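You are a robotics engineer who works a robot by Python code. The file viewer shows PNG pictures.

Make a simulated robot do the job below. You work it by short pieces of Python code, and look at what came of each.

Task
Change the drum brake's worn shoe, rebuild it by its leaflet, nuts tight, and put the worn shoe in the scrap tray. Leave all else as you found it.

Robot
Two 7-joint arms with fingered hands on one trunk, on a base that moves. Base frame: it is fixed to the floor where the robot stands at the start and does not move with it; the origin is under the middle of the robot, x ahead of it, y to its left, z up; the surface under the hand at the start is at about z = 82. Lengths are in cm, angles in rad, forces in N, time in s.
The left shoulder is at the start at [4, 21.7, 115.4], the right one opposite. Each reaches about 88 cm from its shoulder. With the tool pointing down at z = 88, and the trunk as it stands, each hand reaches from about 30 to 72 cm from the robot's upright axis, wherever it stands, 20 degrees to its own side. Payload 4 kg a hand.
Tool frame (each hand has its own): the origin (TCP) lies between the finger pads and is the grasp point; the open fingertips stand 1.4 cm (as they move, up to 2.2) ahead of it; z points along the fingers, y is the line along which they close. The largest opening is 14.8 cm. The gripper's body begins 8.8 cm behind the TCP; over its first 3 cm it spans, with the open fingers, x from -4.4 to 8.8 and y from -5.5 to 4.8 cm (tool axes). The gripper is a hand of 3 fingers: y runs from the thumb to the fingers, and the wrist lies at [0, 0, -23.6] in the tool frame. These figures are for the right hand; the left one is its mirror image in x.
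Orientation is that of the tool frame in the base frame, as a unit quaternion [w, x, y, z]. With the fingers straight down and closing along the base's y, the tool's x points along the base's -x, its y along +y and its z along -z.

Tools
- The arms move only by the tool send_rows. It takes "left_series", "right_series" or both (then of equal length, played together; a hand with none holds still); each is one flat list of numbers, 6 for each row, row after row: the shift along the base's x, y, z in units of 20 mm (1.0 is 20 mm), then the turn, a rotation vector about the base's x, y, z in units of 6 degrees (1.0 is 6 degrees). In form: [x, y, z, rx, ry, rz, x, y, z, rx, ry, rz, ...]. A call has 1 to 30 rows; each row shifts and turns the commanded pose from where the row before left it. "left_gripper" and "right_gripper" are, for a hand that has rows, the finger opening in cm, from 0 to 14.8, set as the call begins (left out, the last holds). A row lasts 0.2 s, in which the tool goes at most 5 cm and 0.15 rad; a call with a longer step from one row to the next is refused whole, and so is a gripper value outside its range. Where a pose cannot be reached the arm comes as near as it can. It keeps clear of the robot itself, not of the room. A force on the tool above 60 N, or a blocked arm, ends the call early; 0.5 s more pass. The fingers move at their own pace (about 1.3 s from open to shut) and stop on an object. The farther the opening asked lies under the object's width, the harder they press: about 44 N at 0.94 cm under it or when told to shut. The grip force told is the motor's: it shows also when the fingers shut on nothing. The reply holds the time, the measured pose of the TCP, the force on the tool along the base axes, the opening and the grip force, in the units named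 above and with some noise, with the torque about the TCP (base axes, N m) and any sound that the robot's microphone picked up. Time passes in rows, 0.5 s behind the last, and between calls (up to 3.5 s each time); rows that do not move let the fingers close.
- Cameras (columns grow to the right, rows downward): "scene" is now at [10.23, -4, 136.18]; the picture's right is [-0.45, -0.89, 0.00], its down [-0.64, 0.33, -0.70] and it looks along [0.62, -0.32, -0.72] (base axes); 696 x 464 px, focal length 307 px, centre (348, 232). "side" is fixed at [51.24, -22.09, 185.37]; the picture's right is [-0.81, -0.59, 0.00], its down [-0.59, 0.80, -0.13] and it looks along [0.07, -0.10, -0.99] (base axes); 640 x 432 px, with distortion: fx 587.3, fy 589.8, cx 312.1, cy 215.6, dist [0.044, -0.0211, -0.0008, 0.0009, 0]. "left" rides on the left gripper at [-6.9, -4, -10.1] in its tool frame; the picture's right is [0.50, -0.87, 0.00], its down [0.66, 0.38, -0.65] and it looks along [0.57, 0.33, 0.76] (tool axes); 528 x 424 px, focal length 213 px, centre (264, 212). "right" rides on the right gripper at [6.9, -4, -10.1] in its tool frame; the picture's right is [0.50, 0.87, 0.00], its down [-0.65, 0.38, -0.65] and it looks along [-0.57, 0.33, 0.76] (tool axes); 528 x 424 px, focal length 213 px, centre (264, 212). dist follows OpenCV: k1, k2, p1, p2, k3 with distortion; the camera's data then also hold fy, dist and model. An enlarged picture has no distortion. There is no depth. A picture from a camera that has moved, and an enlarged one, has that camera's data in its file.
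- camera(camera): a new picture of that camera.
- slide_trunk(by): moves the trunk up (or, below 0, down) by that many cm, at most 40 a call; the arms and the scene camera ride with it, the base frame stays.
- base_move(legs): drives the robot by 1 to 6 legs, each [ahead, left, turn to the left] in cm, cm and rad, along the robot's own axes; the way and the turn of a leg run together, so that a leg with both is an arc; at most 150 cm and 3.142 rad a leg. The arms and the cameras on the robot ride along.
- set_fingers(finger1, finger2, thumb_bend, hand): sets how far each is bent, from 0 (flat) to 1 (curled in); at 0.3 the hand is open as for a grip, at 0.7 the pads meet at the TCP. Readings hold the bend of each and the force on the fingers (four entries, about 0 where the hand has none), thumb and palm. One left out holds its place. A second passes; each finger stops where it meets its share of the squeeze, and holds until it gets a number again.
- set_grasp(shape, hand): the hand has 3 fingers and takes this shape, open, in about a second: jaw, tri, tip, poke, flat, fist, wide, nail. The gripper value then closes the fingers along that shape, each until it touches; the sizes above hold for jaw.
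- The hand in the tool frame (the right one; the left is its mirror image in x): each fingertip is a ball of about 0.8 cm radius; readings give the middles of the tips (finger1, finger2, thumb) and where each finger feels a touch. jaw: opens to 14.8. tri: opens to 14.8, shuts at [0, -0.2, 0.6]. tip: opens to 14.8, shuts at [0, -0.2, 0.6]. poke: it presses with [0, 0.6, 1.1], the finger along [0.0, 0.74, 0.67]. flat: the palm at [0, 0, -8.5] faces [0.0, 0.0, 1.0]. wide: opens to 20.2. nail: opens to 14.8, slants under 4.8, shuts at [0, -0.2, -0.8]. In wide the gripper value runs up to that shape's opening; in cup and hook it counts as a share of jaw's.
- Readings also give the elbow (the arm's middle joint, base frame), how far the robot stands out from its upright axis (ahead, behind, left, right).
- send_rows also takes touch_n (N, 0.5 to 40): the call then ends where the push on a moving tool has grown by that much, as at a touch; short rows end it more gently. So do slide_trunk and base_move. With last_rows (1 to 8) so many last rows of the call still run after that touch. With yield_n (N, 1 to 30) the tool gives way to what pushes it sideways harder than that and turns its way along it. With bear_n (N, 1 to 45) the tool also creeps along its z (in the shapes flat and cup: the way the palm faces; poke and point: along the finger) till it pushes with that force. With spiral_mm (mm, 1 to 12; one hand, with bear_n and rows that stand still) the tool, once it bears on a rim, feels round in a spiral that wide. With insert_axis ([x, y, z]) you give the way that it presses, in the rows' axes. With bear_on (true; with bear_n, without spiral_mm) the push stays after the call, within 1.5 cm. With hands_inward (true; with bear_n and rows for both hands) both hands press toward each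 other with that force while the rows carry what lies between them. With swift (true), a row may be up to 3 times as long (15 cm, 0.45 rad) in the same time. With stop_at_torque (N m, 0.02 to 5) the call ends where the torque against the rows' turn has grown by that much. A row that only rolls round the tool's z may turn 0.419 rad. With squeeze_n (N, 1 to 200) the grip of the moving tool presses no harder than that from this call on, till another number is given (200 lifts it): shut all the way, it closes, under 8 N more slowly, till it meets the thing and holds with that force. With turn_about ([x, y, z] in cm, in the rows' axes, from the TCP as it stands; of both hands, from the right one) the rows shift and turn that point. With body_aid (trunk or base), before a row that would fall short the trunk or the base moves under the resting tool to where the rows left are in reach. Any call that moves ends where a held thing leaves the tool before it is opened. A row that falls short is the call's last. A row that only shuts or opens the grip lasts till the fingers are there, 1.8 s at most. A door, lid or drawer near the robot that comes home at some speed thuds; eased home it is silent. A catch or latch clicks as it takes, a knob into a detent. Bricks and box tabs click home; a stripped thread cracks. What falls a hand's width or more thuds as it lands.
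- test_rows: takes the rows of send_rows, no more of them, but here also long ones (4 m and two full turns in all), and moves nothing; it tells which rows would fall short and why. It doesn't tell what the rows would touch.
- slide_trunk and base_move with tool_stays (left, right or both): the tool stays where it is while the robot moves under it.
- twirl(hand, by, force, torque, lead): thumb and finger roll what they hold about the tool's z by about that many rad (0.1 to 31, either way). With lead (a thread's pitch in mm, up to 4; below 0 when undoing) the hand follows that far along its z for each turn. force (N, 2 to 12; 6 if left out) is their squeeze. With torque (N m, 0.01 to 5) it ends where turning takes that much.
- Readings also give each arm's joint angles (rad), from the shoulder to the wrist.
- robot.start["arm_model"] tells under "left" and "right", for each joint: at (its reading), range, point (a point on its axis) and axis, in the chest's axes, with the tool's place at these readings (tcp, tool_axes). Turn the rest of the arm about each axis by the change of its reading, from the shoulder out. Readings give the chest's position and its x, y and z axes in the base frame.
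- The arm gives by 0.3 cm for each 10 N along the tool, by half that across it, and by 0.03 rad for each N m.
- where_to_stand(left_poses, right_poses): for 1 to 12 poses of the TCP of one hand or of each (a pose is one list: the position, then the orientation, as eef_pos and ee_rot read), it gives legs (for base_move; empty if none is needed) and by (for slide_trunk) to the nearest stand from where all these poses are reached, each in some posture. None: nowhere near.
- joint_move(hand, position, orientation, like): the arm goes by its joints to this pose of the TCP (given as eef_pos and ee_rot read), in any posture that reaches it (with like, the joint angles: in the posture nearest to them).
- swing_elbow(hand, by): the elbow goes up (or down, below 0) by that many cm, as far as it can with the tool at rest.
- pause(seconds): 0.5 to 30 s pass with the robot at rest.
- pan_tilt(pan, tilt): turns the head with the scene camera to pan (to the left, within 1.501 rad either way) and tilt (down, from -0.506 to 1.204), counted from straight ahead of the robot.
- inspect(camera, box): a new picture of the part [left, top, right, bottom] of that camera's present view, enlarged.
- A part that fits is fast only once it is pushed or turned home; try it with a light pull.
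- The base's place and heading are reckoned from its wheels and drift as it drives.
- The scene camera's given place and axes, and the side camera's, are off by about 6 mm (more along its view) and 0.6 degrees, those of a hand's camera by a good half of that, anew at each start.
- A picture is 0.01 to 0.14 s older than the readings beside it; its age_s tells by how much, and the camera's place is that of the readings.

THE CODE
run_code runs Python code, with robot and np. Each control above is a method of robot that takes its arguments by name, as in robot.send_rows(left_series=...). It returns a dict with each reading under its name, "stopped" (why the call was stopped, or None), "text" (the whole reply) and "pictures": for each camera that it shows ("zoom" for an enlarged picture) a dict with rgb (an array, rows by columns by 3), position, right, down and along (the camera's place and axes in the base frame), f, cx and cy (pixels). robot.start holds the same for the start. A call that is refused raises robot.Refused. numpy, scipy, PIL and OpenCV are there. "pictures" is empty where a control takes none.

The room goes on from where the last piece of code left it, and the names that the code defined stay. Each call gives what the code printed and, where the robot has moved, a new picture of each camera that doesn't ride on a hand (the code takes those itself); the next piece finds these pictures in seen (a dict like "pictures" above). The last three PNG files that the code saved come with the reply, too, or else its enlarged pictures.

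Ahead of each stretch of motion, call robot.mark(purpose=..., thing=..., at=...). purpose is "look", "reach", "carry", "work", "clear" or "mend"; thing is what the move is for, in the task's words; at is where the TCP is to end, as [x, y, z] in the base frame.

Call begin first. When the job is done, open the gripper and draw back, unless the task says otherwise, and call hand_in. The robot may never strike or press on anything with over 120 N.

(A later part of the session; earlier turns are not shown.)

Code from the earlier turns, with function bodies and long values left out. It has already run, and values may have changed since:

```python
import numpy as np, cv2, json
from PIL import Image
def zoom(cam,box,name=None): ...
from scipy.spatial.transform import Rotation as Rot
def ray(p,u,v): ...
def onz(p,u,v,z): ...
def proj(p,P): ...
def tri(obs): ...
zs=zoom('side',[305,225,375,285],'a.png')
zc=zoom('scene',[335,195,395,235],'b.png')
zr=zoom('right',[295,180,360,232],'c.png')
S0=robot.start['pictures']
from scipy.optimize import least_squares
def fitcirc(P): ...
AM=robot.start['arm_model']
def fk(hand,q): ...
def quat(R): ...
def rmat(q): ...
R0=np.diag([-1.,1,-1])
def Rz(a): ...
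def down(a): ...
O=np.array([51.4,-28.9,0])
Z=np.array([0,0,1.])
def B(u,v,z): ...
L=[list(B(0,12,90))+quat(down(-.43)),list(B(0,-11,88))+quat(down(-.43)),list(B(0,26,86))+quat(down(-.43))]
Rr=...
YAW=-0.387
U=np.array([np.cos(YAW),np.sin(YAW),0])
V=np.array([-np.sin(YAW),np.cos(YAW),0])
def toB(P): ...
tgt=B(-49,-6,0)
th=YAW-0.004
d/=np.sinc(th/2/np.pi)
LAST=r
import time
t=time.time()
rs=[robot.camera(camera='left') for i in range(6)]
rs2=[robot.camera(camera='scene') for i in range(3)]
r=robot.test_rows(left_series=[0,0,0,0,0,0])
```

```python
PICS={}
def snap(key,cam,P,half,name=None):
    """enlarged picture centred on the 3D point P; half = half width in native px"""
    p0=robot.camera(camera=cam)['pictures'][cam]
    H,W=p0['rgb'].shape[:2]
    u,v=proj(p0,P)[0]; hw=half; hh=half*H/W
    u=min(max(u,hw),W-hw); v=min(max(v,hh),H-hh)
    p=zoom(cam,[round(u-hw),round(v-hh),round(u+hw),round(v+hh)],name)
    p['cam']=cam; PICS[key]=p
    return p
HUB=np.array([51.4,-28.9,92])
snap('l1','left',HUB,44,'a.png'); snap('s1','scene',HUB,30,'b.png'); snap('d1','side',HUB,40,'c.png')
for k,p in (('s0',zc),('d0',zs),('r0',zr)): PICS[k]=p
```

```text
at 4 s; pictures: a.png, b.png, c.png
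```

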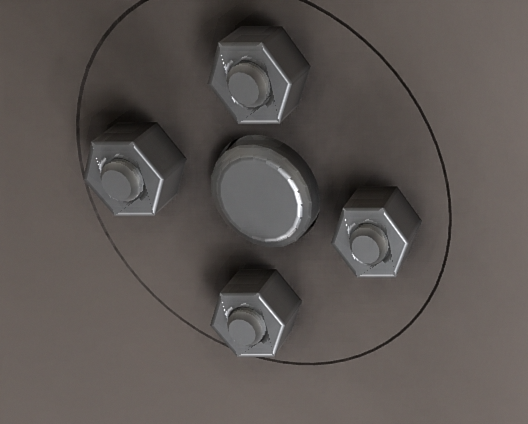

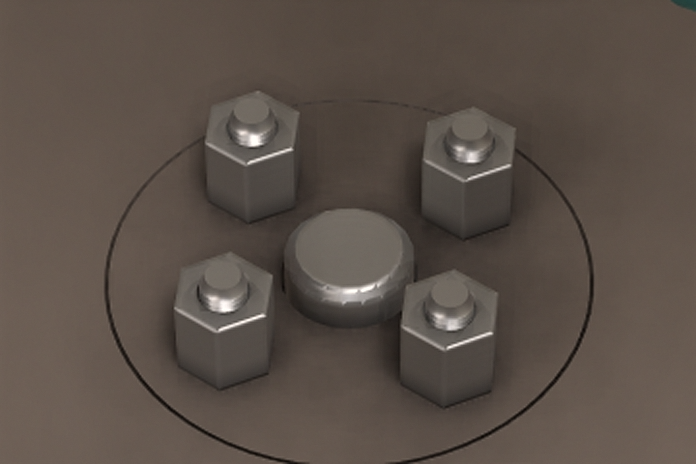

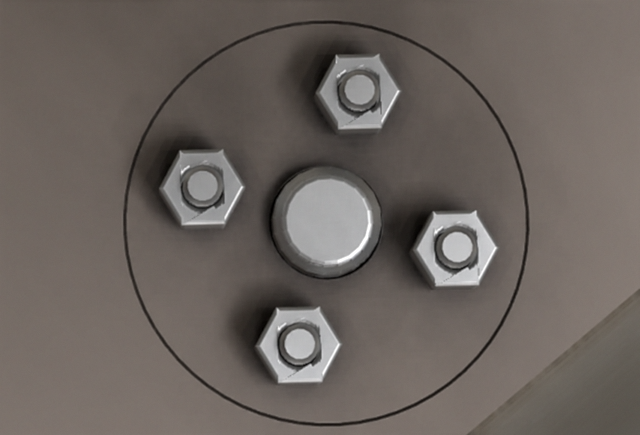

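```python
OBS=[]  # (picture key, point name, u, v)
def add(key,**pts):
    for n,(u,v) in pts.items(): OBS.append((key,n,u,v))
add('l1',A=(243,87),B=(116,185),C=(366,247),D=(243,332),hub=(258,198))
add('s1',A=(469,123),B=(253,107),C=(450,293),D=(223,276),hub=(348,247))
add('d1',A=(358,89),B=(202,185),C=(456,246),D=(299,344),hub=(327,219))
def triname(n,keys,pf=lambda p:p):
    return tri([(pf(PICS[k]),u,v) for k,m,u,v in OBS if m==n and k in keys])
for n in ['A','B','C','D','hub']:
    print(n,triname(n,['l1','s1']),triname(n,['d1','s1']),triname(n,['l1','d1']))
```

```text
A (array([ 52.6 , -31.23,  92.61]), [0.04, 0.04]) (array([ 52.32, -31.3 ,  92.87]), [0.12, 0.12]) (array([ 52.41, -31.41,  93.25]), [0.13, 0.13])
B (array([ 53.96, -27.85,  92.62]), [0.05, 0.05]) (array([ 53.67, -27.95,  92.86]), [0.12, 0.12]) (array([ 53.76, -28.07,  93.19]), [0.12, 0.12])
C (array([ 49.21, -29.86,  92.53]), [0.08, 0.08]) (array([ 48.94, -29.96,  92.75]), [0.11, 0.11]) (array([ 49.09, -30.04,  93.12]), [0.16, 0.16])
D (array([ 50.57, -26.46,  92.52]), [0.08, 0.08]) (array([ 50.29, -26.57,  92.74]), [0.11, 0.11]) (array([ 50.43, -26.68,  93.08]), [0.15, 0.15])
hub (array([ 51.62, -28.83,  91.32]), [0.06, 0.06]) (array([ 51.3 , -28.94,  91.61]), [0.13, 0.13]) (array([ 51.43, -29.07,  92.02]), [0.16, 0.16])
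at 4 s; pictures: none, as the robot has not moved
```

```python
from scipy.spatial.transform import Slerp
CMD={}
LOG=[]
def keep(r):
    global LAST
    LAST=r; LOG.append(r); return r
def meas(hand,r=None):
    r=r or LAST
    return np.array(r[hand+'_eef_pos'],float), rmat(r[hand+'_ee_rot'])
def yawof(R):
    M=R@R0.T; return float(np.arctan2(M[1,0],M[0,0]))
def show(r,hand):
    p,R=meas(hand,r)
    ex=[l for l in r['text'].split('\n') if not any(l.startswith(s) for s in ('left_','right_','time_s','trunk','robot x','stands','chest','head'))]
    print(f"t={r['time_s']} {hand} pos{p} B{toB(p)} yaw {yawof(R):.3f} tilt{(R[:2,2])} F{r[hand+'_force']} T{r[hand+'_wrist_torque']} w {r[hand+'_grip_width']} gf {r[hand+'_gripper_force']} stop={r['stopped']}",ex)
    print('   tips',r[hand+'_fingertips'],'bend',r[hand+'_bend'],'ff',r[hand+'_finger forces'],'q',r[hand+'_joint angles'],{k:v for k,v in r.items() if k.startswith(hand) and ('touch' in k or 'mean' in k)})
def path(p0,Ra,wps,v=3.5,w=0.13,blend=3.0,n=None):
    """poses along waypoints, corners rounded, eased in and out"""
    P=[np.array(p0,float)]+[np.array(p,float) for p,_ in wps]
    Rs=[Ra]
    for _,R in wps: Rs.append(Rs[-1] if R is None else R)
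    segs=[max(np.linalg.norm(P[i+1]-P[i])/v,Rot.from_matrix(Rs[i+1]@Rs[i].T).magnitude()/w,1e-3) for i in range(len(P)-1)]
    T=np.r_[0,np.cumsum(segs)]; P=np.array(P); sl=Slerp(T,Rot.from_matrix(np.array(Rs)))
    lin=lambda t:np.array([np.interp(t,T,P[:,k]) for k in range(3)])
    def pos(t):
        for i in range(1,len(T)-1):
            h=min(blend/v,segs[i-1]/2,segs[i]/2)
            if abs(t-T[i])<h:
                s=(t-T[i]+h)/(2*h); return (1-s)**2*lin(T[i]-h)+2*s*(1-s)*P[i]+s*s*lin(T[i]+h)
        return lin(t)
    if n is None: n=int(np.ceil(T[-1]))+(2 if T[-1]>2 else (1 if T[-1]>0.6 else 0))
    wt=np.ones(n)
    if n>=4: wt[0]=.45; wt[-1]=.3; wt[-2]=.7
    elif n>=2: wt[-1]=.5
    ts=np.minimum(np.cumsum(wt)/wt.sum()*T[-1],T[-1])
    return [(pos(t),sl(t).as_matrix()) for t in ts]
def torows(p,R,poses):
    out=[]
    for q,Q in poses:
        out+=list((q-p)/2)+list(Rot.from_matrix(Q@R.T).as_rotvec()/np.radians(6)); p,R=q,Q
    return [float(x) for x in out]
def sync(hand,level=True):
    p,R=meas(hand)
    CMD[hand]=(p,down(yawof(R)) if level else R)
def go(hand,wps,grip=None,v=3.5,w=0.13,blend=3.0,n=None,hold=0,test=False,quiet=False,**kw):
    p,R=CMD[hand]; poses=path(p,R,wps,v,w,blend,n); poses+= [poses[-1]]*hold
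    a={hand+'_series':torows(p,R,poses)}
    if test:
        r=robot.test_rows(**a); print(len(poses),r['text']); return r
    if grip is not None: a[hand+'_gripper']=float(grip)
    r=keep(robot.send_rows(**a,**kw))
    if r['stopped']: sync(hand,level=False)
    else: CMD[hand]=poses[-1]
    if not quiet: show(r,hand)
    return r
def mark(purpose,thing,at): robot.mark(purpose=purpose,thing=thing,at=[round(float(x),2) for x in at])
CMD['left']=(np.array([43.73,-35.95,110.75]),down(-0.397))
CMD['right']=(np.array([24.81,-75.2,110.42]),down(-0.397))
ST={n:triname(n,['l1','s1'])[0] for n in 'ABCD'}
tg=ST['B']+[0,0,3.5]
mark('reach','nut',tg)
r=keep(robot.set_grasp(shape='nail',hand='left'));show(r,'left')
print(robot.camera(camera='left')['pictures']['left']['position'])
go('left',[(tg+[-1,-1,3],down(YAW)),(tg,None)],grip=2.4,test=True)
r=go('left',[(tg+[-1,-1,3],down(YAW)),(tg,None)],grip=2.4)
print(tg)
p=robot.camera(camera='left')['pictures']['left'];print(p['position']);Image.fromarray(p['rgb']).save('a.png')
snap('s2','scene',tg+[0,0,-1],55,'b.png')
snap('l2','left',tg+[0,0,-2],100,'c.png');
```

```text
t=4.7 left pos[ 43.72 -36.06 110.7 ] B[ -4.41  -9.53 110.7 ] yaw -0.397 tilt[-0.  0.] F[0.3, 0.8, 0.4] T[0.03, -0.03, 0.0] w 14.8 gf 0.1 stop=None []
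   tips [[-7.1, 4.13, 0.6], [7.14, 4.12, 0.59], [0.02, -8.22, 0.62]] bend [0.3, 0.3, 0.3] ff [0.1, 0.0, 0.0, 0.0, 0.1, 0.1] q [1.981, 0.134, -1.525, 1.511, -1.878, 2.084, -0.866] {}
[ 48.55 -42.32 120.84]
8 every row is in reach
left fingertips at the last pose, as now bent (base frame): [[62.0, -26.6, 95.6], [48.8, -21.2, 95.6], [50.8, -35.3, 95.6]]
t=7.7 left pos[ 53.76 -27.69  96.34] B[ 1.73  2.01 96.34] yaw -0.389 tilt[-0.01  0.  ] F[-0.8, -0.3, -0.1] T[-0.01, 0.03, 0.02] w 2.25 gf 0.0 stop=None ["left joints allow a turn about the tool's z of: [2.094, -4.363]"]
   tips [[-1.56, 0.95, -0.8], [1.62, 0.91, -0.76], [-0.07, -2.02, -0.81]] bend [0.7, 0.7, 0.57] ff [0.0, 0.0, 0.1, 0.0, 0.0, 0.1] q [1.738, 0.405, -1.672, 1.63, -2.007, 1.85, -0.932] {}
[ 53.96 -27.85  96.12]
[ 58.84 -33.98 106.45]
at 8 s; pictures: scene, side, a.png, b.png, c.png
```

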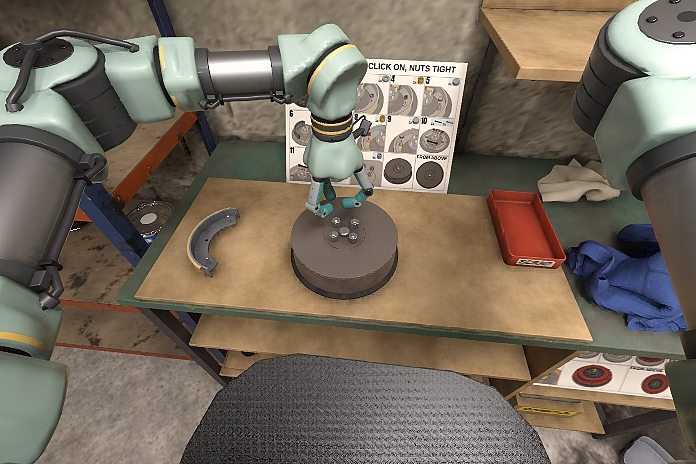

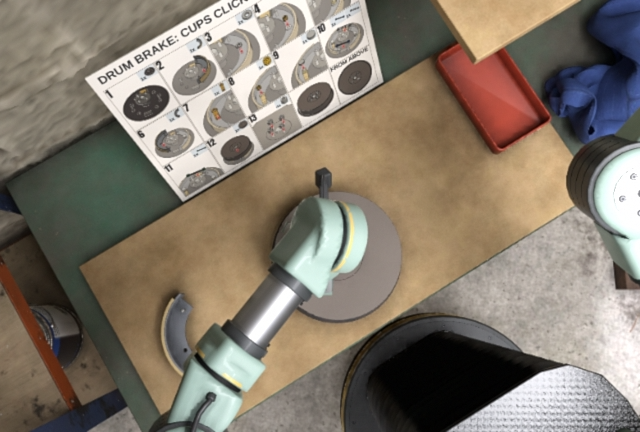

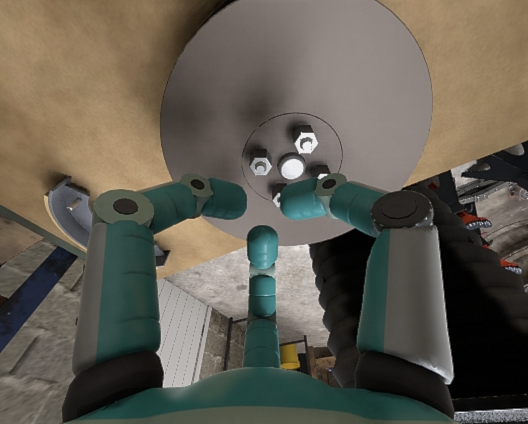

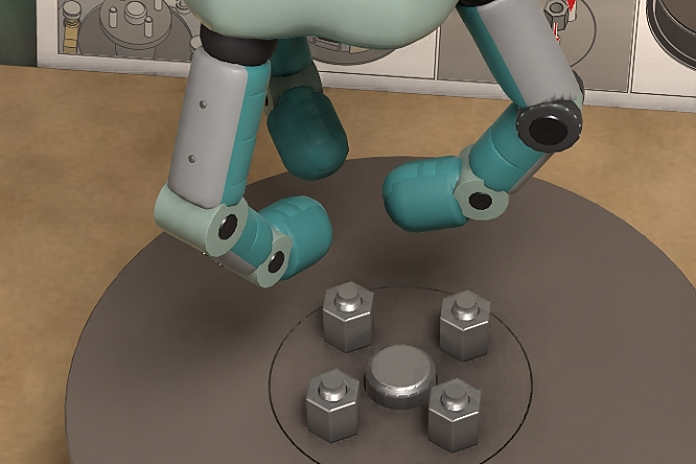

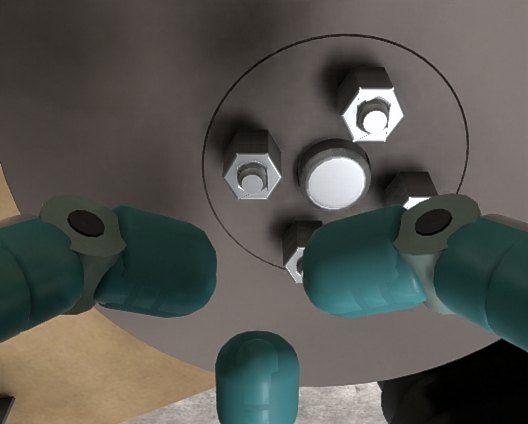

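```python
zoom('scene',[385,60,470,120],'a.png')
r=keep(robot.set_grasp(shape='tip',hand='left'));show(r,'left')
r=go('left',[(CMD['left'][0]+[0,0,-0.7],None)],grip=2.2,n=3,hold=4)
snap('s3','scene',tg+[0,0,-1],55,'b.png')
snap('l3','left',tg+[0,0,-3],100,'c.png');print(PICS['l3']['position'])
```

```text
t=8.6 left pos[ 53.75 -27.68  96.36] B[ 1.72  2.02 96.36] yaw -0.389 tilt[-0.01  0.  ] F[0.1, 1.4, 1.1] T[0.03, 0.01, 0.0] w 14.24 gf 0.0 stop=None []
   tips [[-7.05, 4.06, 0.75], [6.96, 4.0, 0.75], [-0.01, -8.1, 0.61]] bend [0.31, 0.31, 0.32] ff [0.0, 0.1, 0.0, 0.0, 0.1, 0.0] q [1.738, 0.407, -1.672, 1.632, -2.007, 1.85, -0.932] {}
t=10.7 left pos[ 53.8 -27.7  95.5] B[ 1.77  2.02 95.5 ] yaw -0.389 tilt[-0.01  0.  ] F[0.1, 0.6, 0.6] T[0.0, -0.02, 0.0] w 2.87 gf 15.6 stop=None ["left joints allow a turn about the tool's z of: [2.094, -4.363]"]
   tips [[-1.82, 0.95, 0.61], [1.79, 1.03, 0.62], [0.05, -2.53, 0.62]] bend [0.63, 0.63, 0.61] ff [0.1, 0.1, 0.1, 0.1, 0.1, 0.0] q [1.724, 0.408, -1.676, 1.634, -2.014, 1.84, -0.927] {'left_mean force': [-0.09, 0.16, 0.01]}
[ 58.88 -33.83 105.7 ]
at 11 s; pictures: scene, side, a.png, b.png, c.png
```

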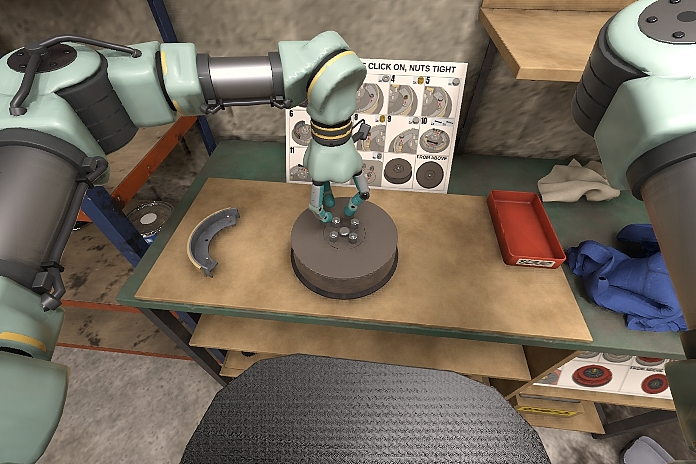

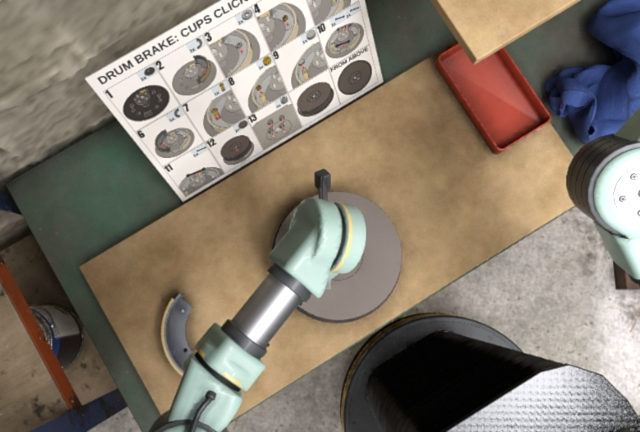

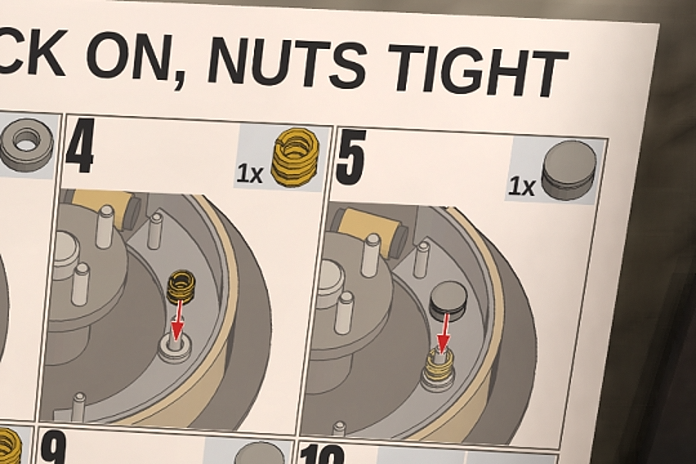

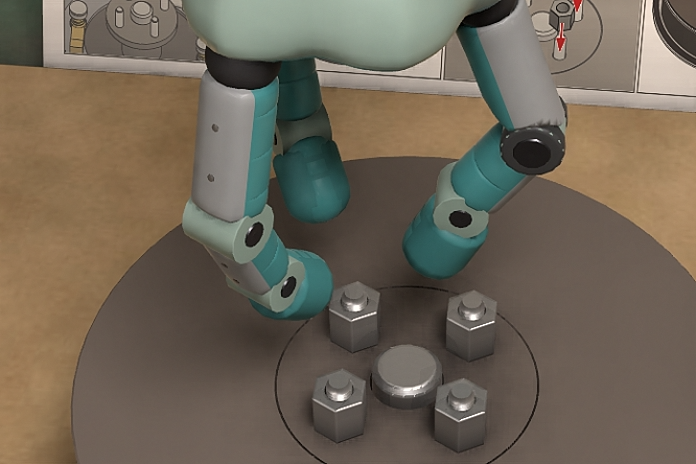

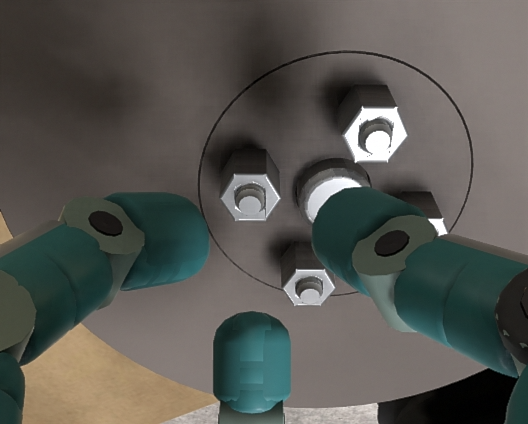

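```python
add('l2',A=(375,120),B=(252,181),hub=(336,178))
add('l3',A=(378,142),B=(249,204),D=(310,296))
snap('l4','left',ST['B']+[-1,-1.3,0],55,'a.png')
snap('s4','scene',tg+[0,0,-2],36,'b.png')
p=robot.camera(camera='left')['pictures']['left'];print(p['position']);Image.fromarray(p['rgb']).resize((1056,848),Image.LANCZOS).save('c.png')
for k in ('l2','l3','l4'): print(k,PICS[k]['position'],PICS[k]['f'],PICS[k]['cx'],PICS[k]['cy'],proj(PICS[k],[ST[n] for n in 'ABCD']).tolist())
print(PICS['s4']['position'],PICS['s3']['position'],PICS['s2']['position'],PICS['s1']['position'])
```

```text
[ 58.88 -33.83 105.7 ]
l2 [ 58.84 -33.98 106.45] 563.1 261.4 296.5 [[388.1427340210557, 119.0174438897638], [264.7118660242472, 182.33177275979608], [434.28891622387073, 221.41163280240215], [321.98559482497785, 270.73274085735665]]
l3 [ 58.88 -33.83 105.7 ] 561.7 256.1 305.5 [[393.8107229281903, 136.48838174593953], [264.6775606413398, 201.93339255774683], [440.4403051813164, 241.41154374918915], [323.51113211129046, 291.8544259825268]]
l4 [ 58.88 -33.83 105.7 ] 1016.1 140.1 424.0 [[389.21494671058235, 118.26258624185363], [155.61657355824352, 236.65082816080925], [473.56659087544153, 308.06572833105054], [262.04490179505467, 399.31552829062747]]
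[ 13.67 -18.87 135.75] [ 13.67 -18.87 135.75] [ 13.66 -18.86 135.75] [ 13.62 -18.93 135.75]
at 11 s; pictures: a.png, b.png, c.png
```

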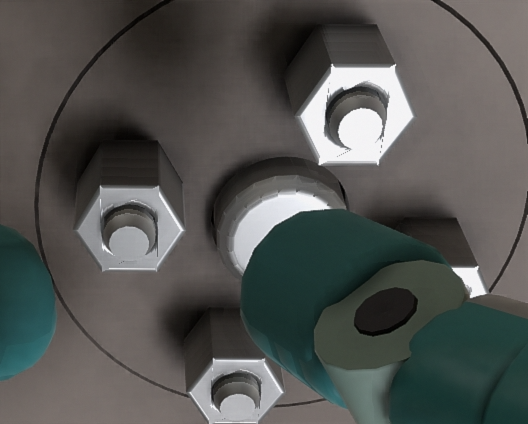

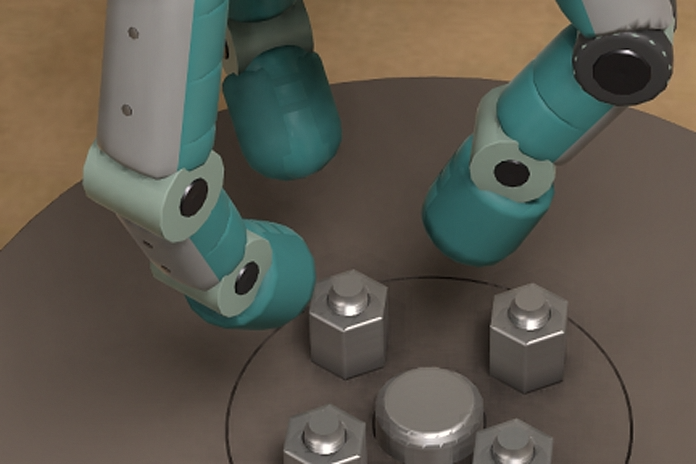

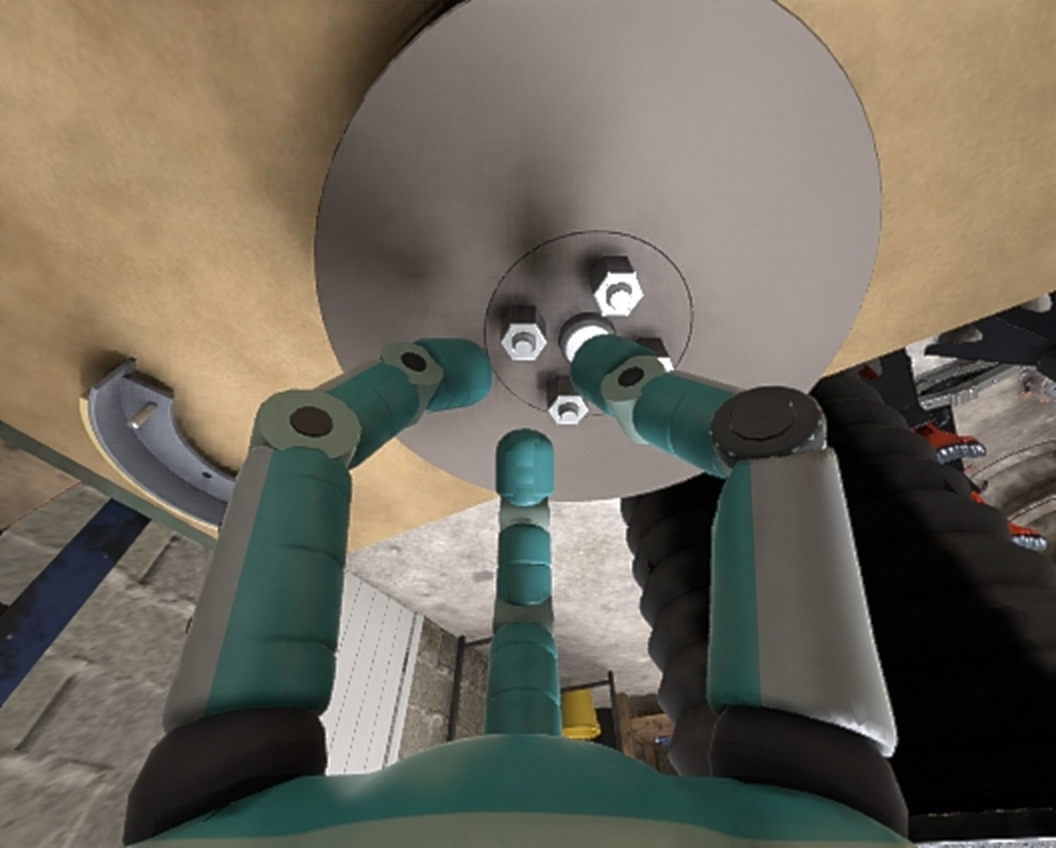

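```python
from PIL import ImageDraw
add('l4',A=(361,129),B=(128,242),D=(238,408))
add('s4',A=(531,298),B=(349,285),D=(325,421),hub=(430,400))
def tipsW(r,hand):
    p,R=meas(hand,r); return p+np.array(r[hand+'_fingertips'])@R.T
def overlay(p,pts,rad=None,name='o.png',col=(255,0,0)):
    im=Image.fromarray(p['rgb']).convert('RGB'); d=ImageDraw.Draw(im)
    for P in pts:
        u,v=proj(p,P)[0]; d.line([u-4,v,u+4,v],fill=col); d.line([u,v-4,u,v+4],fill=col)
        if rad:
            q=rad*p['f']/((np.array(P)-p['position'])@p['along']); d.ellipse([u-q,v-q,u+q,v+q],outline=col)
    im.save(name)
overlay(PICS['s4'],tipsW(LAST,'left'),0.8,'a.png')
overlay(PICS['l3'],tipsW(LAST,'left'),0.8,'b.png')
print(proj(PICS['s4'],[ST[n] for n in 'ABD']))
def camR(p): return np.array([p['right'],p['down'],p['along']],float).T
for r,k in ((LOG[-3],'l2'),(LOG[-1],'l3')):
    p,R=meas('left',r); c=PICS[k]
    print(k,R.T@(c['position']-p),np.round(R.T@camR(c),4).T.tolist())
    q=r['left_joint angles']; t,Rq,_=fk('left',q); CA=np.array(r['chest axes']); print(' fk',CA.T@t+r['chest position'],CA@t+r['chest position'],p,r['left_ee_rot'],r['chest position'])
for k in ('l2','l3','l1'):
    print(k,[ (n,onz(PICS[k],u,v,92.6)) for kk,n,u,v in OBS if kk==k and n!='hub'])
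```

```text
[[527.24 295.38]
 [346.88 281.51]
 [320.66 421.59]]
l2 [ -7.02  -3.89 -10.16] [[0.4969, -0.8677, 0.0031], [0.6595, 0.3753, -0.6513], [0.564, 0.3258, 0.7588]]
 fk [ 53.45 -27.53  96.63] [47.1  11.42 97.08] [ 53.76 -27.69  96.34] [-0.003, 0.193, 0.981, 0.001] [3.83, -15.84, 115.4]
l3 [ -6.96  -3.74 -10.25] [[0.4991, -0.8667, 0.0027], [0.6577, 0.3768, -0.6522], [0.5641, 0.3272, 0.758]]
 fk [ 53.46 -27.4   95.84] [47.02 11.52 96.3 ] [ 53.8 -27.7  95.5] [-0.003, 0.193, 0.981, 0.001] [3.83, -15.84, 115.4]
l2 [('A', array([ 52.84, -31.  ,  92.6 ])), ('B', array([ 54.26, -27.66,  92.6 ]))]
l3 [('A', array([ 52.79, -30.89,  92.6 ])), ('B', array([ 54.25, -27.54,  92.6 ])), ('D', array([ 50.83, -26.13,  92.6 ]))]
l1 [('A', array([ 52.63, -31.19,  92.6 ])), ('B', array([ 54. , -27.8,  92.6])), ('C', array([ 49.25, -29.83,  92.6 ])), ('D', array([ 50.61, -26.43,  92.6 ]))]
at 11 s; pictures: a.png, b.png
```

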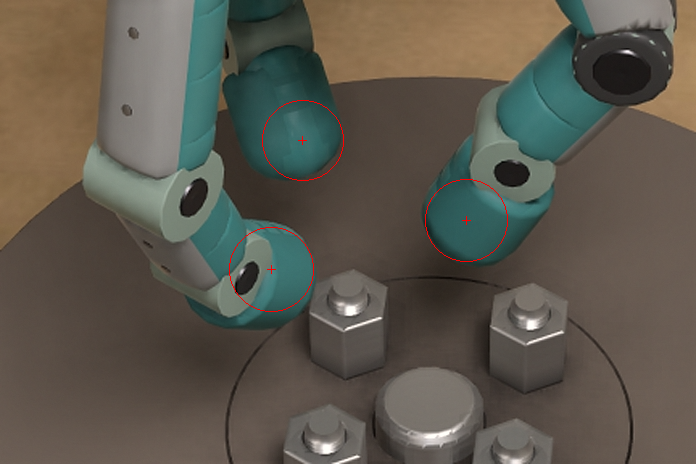

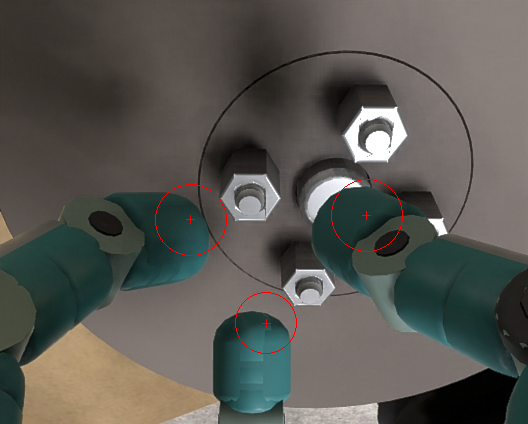

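```python
NOM={'left':(np.array([-6.9,-4,-10.1]),None),'right':(np.array([6.9,-4,-10.1]),None)}
for h in ('left','right'):
    p,R=meas(h,robot.start); M=R.T@camR(S0[h]); M=Rot.from_matrix(M).as_matrix(); NOM[h]=(NOM[h][0],M); print(h,np.round(M.T,4).tolist(),R.T@(S0[h]['position']-p))
NOM['left']=(NOM['left'][0],Rot.from_matrix(np.array([[.5,-.866,0],[.6547,.378,-.6547],[.567,.3273,.756]]).T).as_matrix())
NOM['right']=(NOM['right'][0],Rot.from_matrix(np.array([[.5,.866,0],[-.6547,.378,-.6547],[-.567,.3273,.756]]).T).as_matrix())
def withpose(p,pos,M):
    q=dict(p); q['position']=pos; q['right'],q['down'],q['along']=M.T; return q
def perturb(p,e):
    M=Rot.from_matrix(camR(p)).as_matrix()
    return withpose(p,np.array(p['position'])+M@e[:3],M@Rot.from_rotvec(e[3:]).as_matrix())
def handcam(p,hand,pos,R,e):
    t,M=NOM[hand]
    return withpose(p,pos+R@(t+M@e[:3]),R@M@Rot.from_rotvec(e[3:]).as_matrix())
def toolfromcam(p,hand):
    t,M=NOM[hand]; R=Rot.from_matrix(camR(p)).as_matrix()@M.T
    return np.array(p['position'])-R@t,R
for r,k in ((LOG[0],'l1'),(LOG[1],'l2'),(LOG[3],'l3')):
    print(k,meas('left',r)[0],toolfromcam(PICS[k],'left')[0])
# jaw-open reference picture: tips in the start picture
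p=dict(S0['left']); q=handcam(p,'left',np.zeros(3),np.eye(3),np.zeros(6))
big=dict(q); big['rgb']=np.array(Image.fromarray(p['rgb']).resize((1056,848),Image.LANCZOS)); big['f']=q['f']*2; big['cx']=q['cx']*2; big['cy']=q['cy']*2
overlay(big,np.array(robot.start['left_fingertips']),0.8,'a.png')
overlay(handcam(PICS['l2'],'left',np.zeros(3),np.eye(3),np.zeros(6)),np.array(LOG[1]['left_fingertips']),0.8,'b.png')
overlay(handcam(PICS['l3'],'left',np.zeros(3),np.eye(3),np.zeros(6)),np.array(LOG[3]['left_fingertips']),0.8,'c.png')
print(PICS['l3']['age_s'],PICS['s4']['age_s'])
```

```text
left [[0.5008, -0.8656, 0.0011], [0.655, 0.3781, -0.6542], [0.5658, 0.3284, 0.7563]] [ -6.9   -4.   -10.32]
right [[0.4978, 0.8673, 0.0006], [-0.6548, 0.3763, -0.6554], [-0.5686, 0.3259, 0.7553]] [  6.85  -3.91 -10.17]
l1 [ 43.72 -36.06 110.7 ] [ 43.72 -35.96 110.75]
l2 [ 53.76 -27.69  96.34] [ 53.94 -27.67  96.36]
l3 [ 53.8 -27.7  95.5] [ 53.99 -27.5   95.62]
0.041 0.049
at 11 s; pictures: a.png, b.png, c.png
```

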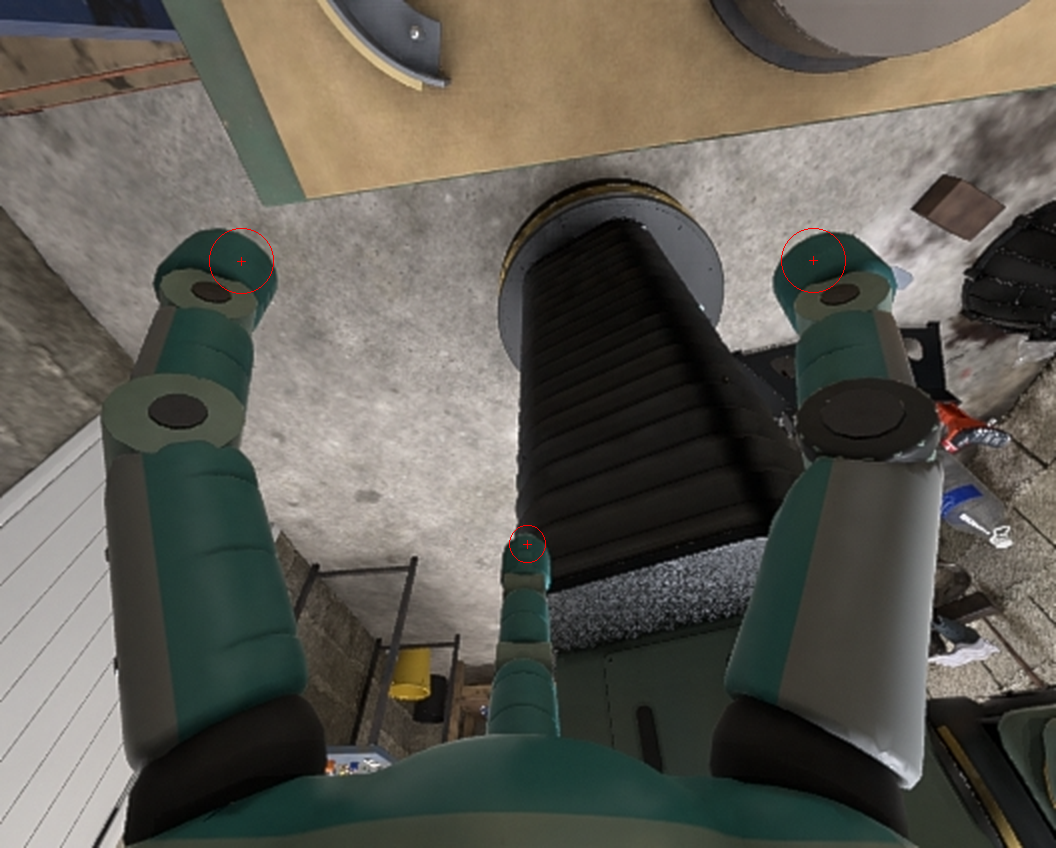

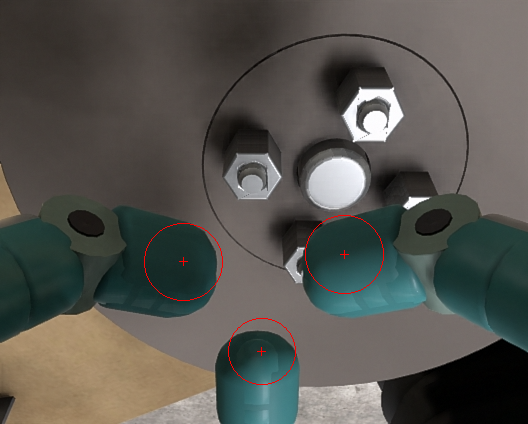

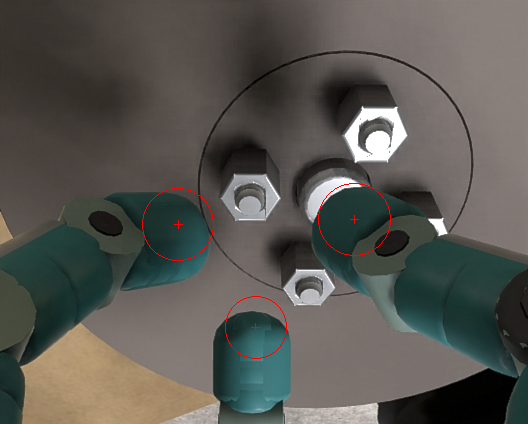

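```python
POSE={}   # picture key -> (hand, tcp, R) best estimate at the time
def reg(key,hand,r):
    p,R=meas(hand,r); pc,Rc=toolfromcam(PICS[key],hand)
    POSE[key]=(hand,(p+pc)/2,Rot.from_matrix(np.array([R,Rc])).mean().as_matrix())
reg('l1','left',LOG[0]);reg('l2','left',LOG[1]);reg('l3','left',LOG[3]);POSE['l4']=POSE['l3']
SAME={'l4':'l3'}
PICS['l0']=big
TIPOBS=[] # (pic key, pose key or None, hand, point in tool frame, u, v, sigma)
for k,r,uv,s in (('l2',LOG[1],[(178,268),(257,363),(342,263)],5),('l3',LOG[3],[(172,235),(252,341),(349,229)],5),('l0',robot.start,[(241,263),(525,552),(811,264)],5)):
    for t,(u,v) in zip(r['left_fingertips'],uv): TIPOBS.append((k,None,'left',np.array(t),u,v,s))
for t,(u,v) in zip(LOG[3]['left_fingertips'],[(300,139),(271,271),(465,224)]): TIPOBS.append(('s4','l3','left',np.array(t),u,v,5))
E={'left':np.zeros(6),'right':np.zeros(6),'scene':np.zeros(6),'side':np.zeros(6)}
PT={n:ST[n].copy() for n in 'ABCD'}; PT['hub']=np.array([51.6,-28.8,91.3])
DP={}
SIG={'left':[.25,.25,.35,.006,.006,.006],'right':[.25,.25,.35,.006,.006,.006],'scene':[.4,.4,.8,.01,.01,.01],'side':[.7,.7,1.2,.01,.01,.012]}
def cal(key,E_=None,DP_=None):
    E_=E_ or E; DP_=DP if DP_ is None else DP_
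    p=PICS[key] if isinstance(key,str) else key
    if isinstance(key,str) and key in POSE:
        h,pos,R=POSE[key]; d=DP_.get(SAME.get(key,key),np.zeros(6))
        return handcam(p,h,pos+d[:3],Rot.from_rotvec(d[3:]).as_matrix()@R,E_[h])
    return perturb(p,E_[p['cam']])
def bundle(extra=None,verbose=True,spos=0.08,srot=0.002):
    names=sorted({n for k,n,u,v in OBS}); pk=sorted({SAME.get(k,k) for k in POSE if any(o[0]==k for o in OBS)}); cams=list(E)
    for n in names:
        if n not in PT: PT[n]=tri([(cal(k),u,v) for k,m,u,v in OBS if m==n])[0]
    x0=np.r_[np.concatenate([E[c] for c in cams]),np.concatenate([PT[n] for n in names]),np.concatenate([DP.get(k,np.zeros(6)) for k in pk])]
    def un(x):
        e={c:x[6*i:6*i+6] for i,c in enumerate(cams)}; o=6*len(cams)
        pt={n:x[o+3*i:o+3*i+3] for i,n in enumerate(names)}; o+=3*len(names)
        return e,pt,{k:x[o+6*i:o+6*i+6] for i,k in enumerate(pk)}
    keys=sorted({o[0] for o in OBS})
    def res(x):
        e,pt,dp=un(x); out=[]; C={k:cal(k,e,dp) for k in keys}
        for k,n,u,v in OBS: out+=list((proj(C[k],pt[n])[0]-[u,v])/2.0)
        for k,pkey,h,t,u,v,s in TIPOBS:
            if pkey is None: out+=list((proj(handcam(PICS[k],h,np.zeros(3),np.eye(3),e[h]),t)[0]-[u,v])/s)
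            else:
                _,pos,R=POSE[pkey]; d=dp.get(pkey,np.zeros(6)); out+=list((proj(cal(k,e,dp),pos+d[:3]+R@t)[0]-[u,v])/s)
        for c in cams: out+=list(e[c]/SIG[c])
        for k in pk: out+=list(dp[k]/([spos]*3+[srot]*3))
        if extra: out+=list(extra(e,pt,dp))
        return np.array(out)
    s=least_squares(res,x0,loss='soft_l1',f_scale=2.0); e,pt,dp=un(s.x); E.update(e);PT.update(pt);DP.update(dp)
    cov=np.linalg.pinv(s.jac.T@s.jac); se,spt,_=un(np.sqrt(np.abs(np.diag(cov))))
    if verbose:
        print('cost',round(s.cost,1),len(s.fun))
        for c in cams: print(c,e[c][:3],np.round(e[c][3:],4).tolist(),'+-',se[c][:3])
        for n in names: print(n,pt[n],'+-',spt[n],'B',toB(pt[n]))
        print({k:np.round(dp[k][:3],2).tolist() for k in pk})
        print('worst',[(OBS[i][:2],np.round(2*s.fun[2*i:2*i+2],1).tolist()) for i in np.argsort(-np.abs(s.fun[:2*len(OBS)]).reshape(-1,2).max(1))[:5]])
def level(e,pt,dp): return [(pt[n][2]-pt['A'][2])/0.02 for n in 'BCD']
bundle(level)
h,pos,R=POSE['l3']; print('B in tool',R.T@(PT['B']-pos-DP['l3'][:3]), 'world offset',PT['B']-pos-DP['l3'][:3])
```

```text
cost 10.6 125
left [ 0.13 -0.18 -0.01] [0.0008, -0.002, -0.0061] +- [0.07 0.07 0.09]
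right [-0.  0. -0.] [-0.0, -0.0, 0.0] +- [0.25 0.25 0.35]
scene [-0.07 -0.2   0.36] [-0.0022, -0.0006, 0.0044] +- [0.31 0.32 0.46]
side [-0.12 -0.03 -0.12] [0.0006, -0.0043, 0.0007] +- [0.56 0.56 0.75]
A [ 52.76 -31.21  92.45] +- [0.07 0.07 0.1 ] B [ 2.13 -1.63 92.45]
B [ 54.15 -27.85  92.45] +- [0.07 0.07 0.1 ] B [ 2.15  2.01 92.45]
C [ 49.36 -29.86  92.44] +- [0.08 0.08 0.1 ] B [-1.52 -1.65 92.44]
D [ 50.74 -26.46  92.44] +- [0.08 0.08 0.1 ] B [-1.53  2.01 92.44]
hub [ 51.78 -28.85  91.19] +- [0.08 0.08 0.11] B [ 0.33  0.19 91.19]
{'l1': [0.03, 0.05, 0.02], 'l2': [-0.02, -0.01, 0.01], 'l3': [-0.02, -0.03, -0.04]}
worst [(('l2', 'hub'), [-0.4, 2.0]), (('s1', 'A'), [0.9, 2.0]), (('s1', 'D'), [-0.2, -1.9]), (('s1', 'hub'), [1.7, 0.3]), (('l4', 'A'), [-0.5, -1.6])]
B in tool [-0.35 -0.1   3.08] world offset [ 0.27 -0.22 -3.08]
at 11 s; pictures: none, as the robot has not moved
```

```python
BIAS={}
def est(hand):
    """best estimate of the tool pose: readings and hand camera place together"""
    p,R=meas(hand); c=robot.camera(camera=hand)['pictures'][hand]; pc,Rc=toolfromcam(c,hand)
    return (p+pc)/2,Rot.from_matrix(np.array([R,Rc])).mean().as_matrix()
def setbias(hand,pose=None):
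    p,R=pose or est(hand); BIAS[hand]=(p-CMD[hand][0],R@CMD[hand][1].T)
def T(hand,p,R):
    b,Q=BIAS.get(hand,(np.zeros(3),np.eye(3)))
    return (np.array(p,float)-b, None if R is None else Q.T@R)
h,pos,R=POSE['l3']; setbias('left',(pos+DP['l3'][:3],R)); print(BIAS['left'][0],Rot.from_matrix(BIAS['left'][1]).as_rotvec().round(4).tolist())
NUTTOP=PT['B'][2]-0.4
y0=np.radians(6.4-30)
pB=np.r_[PT['B'][:2],NUTTOP+0.6-0.25]
mark('reach','nut',pB)
r=go('left',[T('left',pB+[0,0,1.3],down(y0))],grip=2.05,v=0.8)
r=go('left',[T('left',pB,down(y0))],v=0.25,touch_n=2)
print(pB,est('left')[0])
snap('s5','scene',PT['B']+[0,0,0.5],36,'a.png')
snap('l5','left',PT['B'],70,'b.png');reg('l5','left',r)
```

```text
[-0.09  0.22  0.11] [0.0027, 0.0034, -0.001]
t=12.2 left pos[ 54.12 -27.88  93.58] B[ 2.13  1.97 93.58] yaw -0.405 tilt[0.01 0.  ] F[0.3, 0.3, 0.2] T[0.02, -0.01, 0.03] w 2.0 gf 0.0 stop=None ["left joints allow a turn about the tool's z of: [2.094, -4.363]"]
   tips [[-1.59, 0.9, 0.65], [1.56, 0.93, 0.55], [0.02, -1.79, 0.66]] bend [0.64, 0.64, 0.64] ff [0.0, 0.0, 0.1, 0.0, 0.0, 0.1] q [1.693, 0.401, -1.688, 1.632, -2.037, 1.805, -0.925] {}
t=14.1 left pos[ 54.14 -27.88  92.39] B[ 2.15  1.98 92.39] yaw -0.405 tilt[0.01 0.  ] F[0.0, -0.1, 0.5] T[0.01, 0.02, -0.01] w 2.0 gf 0.0 stop=None ["left joints allow a turn about the tool's z of: [2.094, -4.363]"]
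   tips [[-1.59, 0.9, 0.65], [1.56, 0.93, 0.55], [0.02, -1.79, 0.66]] bend [0.64, 0.64, 0.64] ff [0.0, 0.1, 0.1, 0.0, 0.0, 0.0] q [1.672, 0.403, -1.695, 1.632, -2.049, 1.785, -0.915] {}
[ 54.15 -27.85  92.4 ] [ 54.15 -27.82  92.43]
at 14 s; pictures: scene, side, a.png, b.png
```

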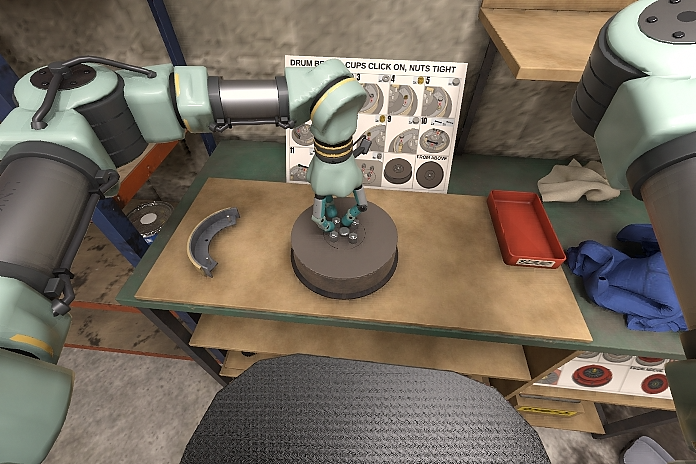

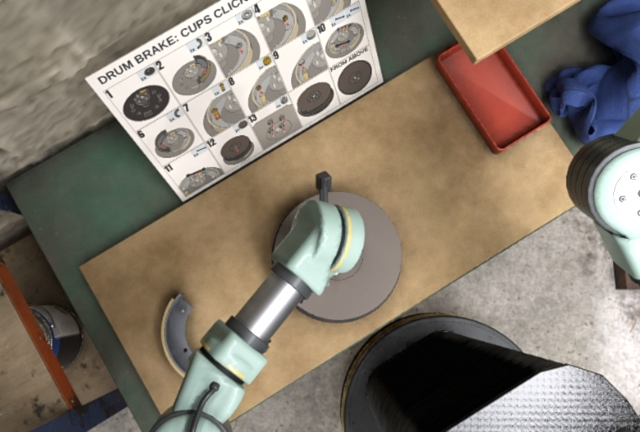

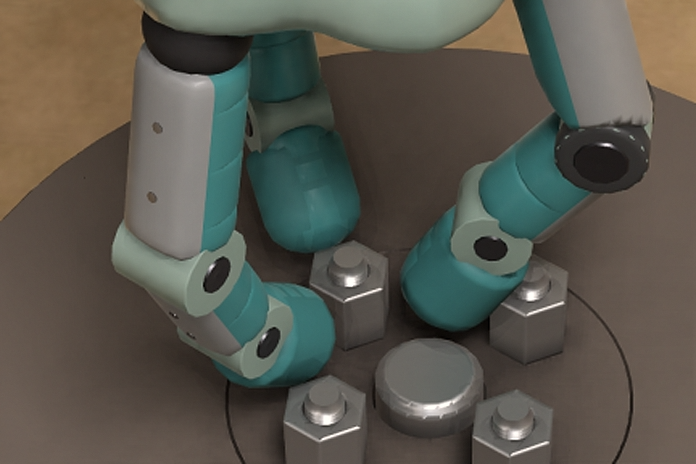

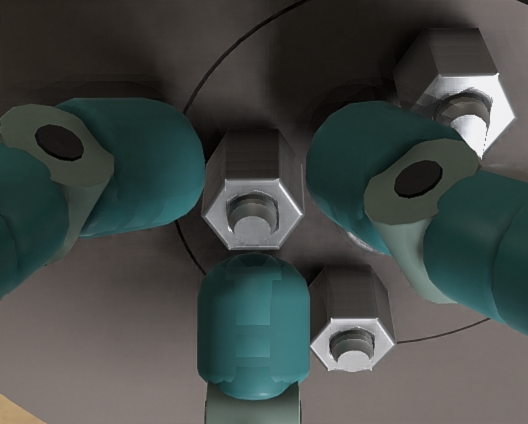

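```python
np.set_printoptions(precision=3,suppress=True,linewidth=170)
def still(hand,n=3,grip=None,quiet=False,**kw):
    a={hand+'_series':[0.]*6*n}
    if grip is not None: a[hand+'_gripper']=float(grip)
    r=keep(robot.send_rows(**a,**kw))
    if r['stopped']: sync(hand,level=False)
    if not quiet: show(r,hand)
    return r
def centre(r,hand):
    t=np.array(r[hand+'_fingertips']); A=np.c_[2*t[:,:2],np.ones(3)]; s=np.linalg.solve(A,(t[:,:2]**2).sum(1))
    return s[:2],np.sqrt(s[2]+s[0]**2+s[1]**2)-0.8
mark('work','nut',pB)
r=still('left',3,grip=0,squeeze_n=15)
print(centre(r,'left'))
snap('l6','left',PT['B'],70,'b.png');reg('l6','left',r)
```

```text
t=15.5 left pos[ 54.15 -27.91  92.46] B[ 2.173  1.955 92.46 ] yaw -0.405 tilt[0.009 0.002] F[0.9, 0.2, 0.2] T[-0.06, 0.02, -0.01] w 1.15 gf 10.8 stop=None ["left joints allow a turn about the tool's z of: [2.094, -4.363]"]
   tips [[-1.05, 0.71, 0.6], [1.16, 0.57, 0.6], [-0.07, -1.38, 0.53]] bend [0.67, 0.68, 0.66] ff [9.9, 9.5, 0.0, 0.1, 9.0, 0.0] q [1.67, 0.403, -1.695, 1.632, -2.049, 1.784, -0.915] {'left_mean force': [0.37, 0.24, 0.23], 'left_touch': [[-0.69, 0.5, 0.56], [0.55, 0.41, 0.63], [-0.02, -0.87, 0.56]]}
(array([ 0.01 , -0.068]), np.float64(0.5147998016951925))
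at 16 s; pictures: scene, side, b.png
```

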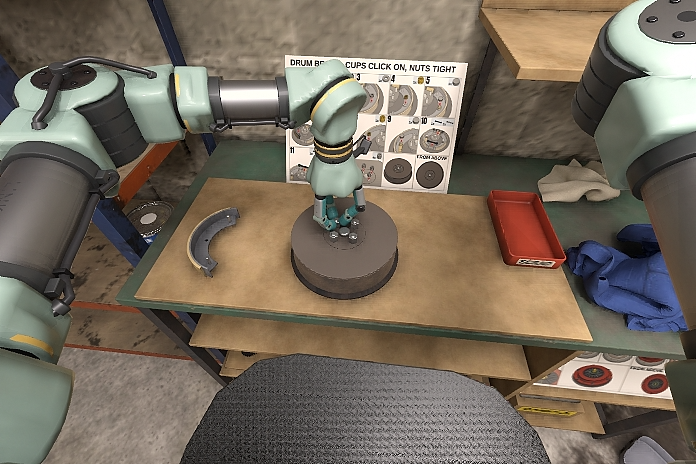

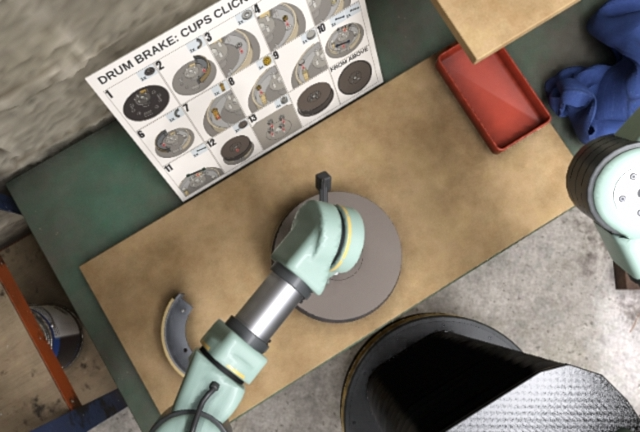

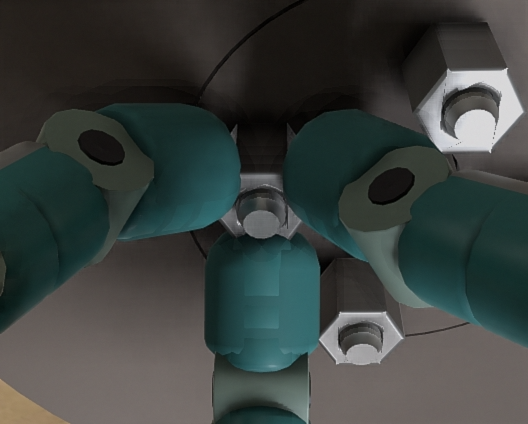

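```python
def roll(hand,ang,dz=0,step=0.4,n=None,grip=None,hold=0,quiet=False,**kw):
    """turn about the tool's own axis; ang>0 is anticlockwise seen from above"""
    p,R=CMD[hand]; n=n or max(1,int(np.ceil(abs(ang)/step))); ax=-R[:,2]
    poses=[(p+np.array([0,0,dz])*(i+1)/n,Rot.from_rotvec(ax*ang*(i+1)/n).as_matrix()@R) for i in range(n)]; poses+=[poses[-1]]*hold
    a={hand+'_series':torows(p,R,poses)}
    if grip is not None: a[hand+'_gripper']=float(grip)
    r=keep(robot.send_rows(**a,**kw))
    if r['stopped']: sync(hand,level=False)
    else: CMD[hand]=poses[-1]
    if not quiet: show(r,hand)
    return r
r=roll('left',0.5,dz=0.01,n=6,grip=0,squeeze_n=30,stop_at_torque=0.8)
snap('l7','left',PT['B'],70,'b.png');reg('l7','left',r)
snap('s7','scene',PT['B']+[0,0,0.5],36,'a.png');
```

```text
t=17.4 left pos[ 54.14 -27.94  92.46] B[ 2.175  1.923 92.46 ] yaw 0.092 tilt[0. 0.] F[0.6, 0.7, -0.6] T[-0.02, 0.03, 0.0] w 1.21 gf 20.7 stop=None ["left joints allow a turn about the tool's z of: [2.618, -3.84]"]
   tips [[-1.15, 0.6, 0.58], [1.01, 0.57, 0.54], [0.02, -1.22, 0.49]] bend [0.68, 0.68, 0.67] ff [19.5, 19.2, 0.0, 0.1, 18.1, 0.0] q [1.614, 0.405, -1.62, 1.628, -2.131, 1.862, -0.452] {'left_touch': [[-0.7, 0.38, 0.6], [0.52, 0.39, 0.7], [0.02, -0.65, 0.57]]}
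at 17 s; pictures: scene, side, b.png, a.png
```

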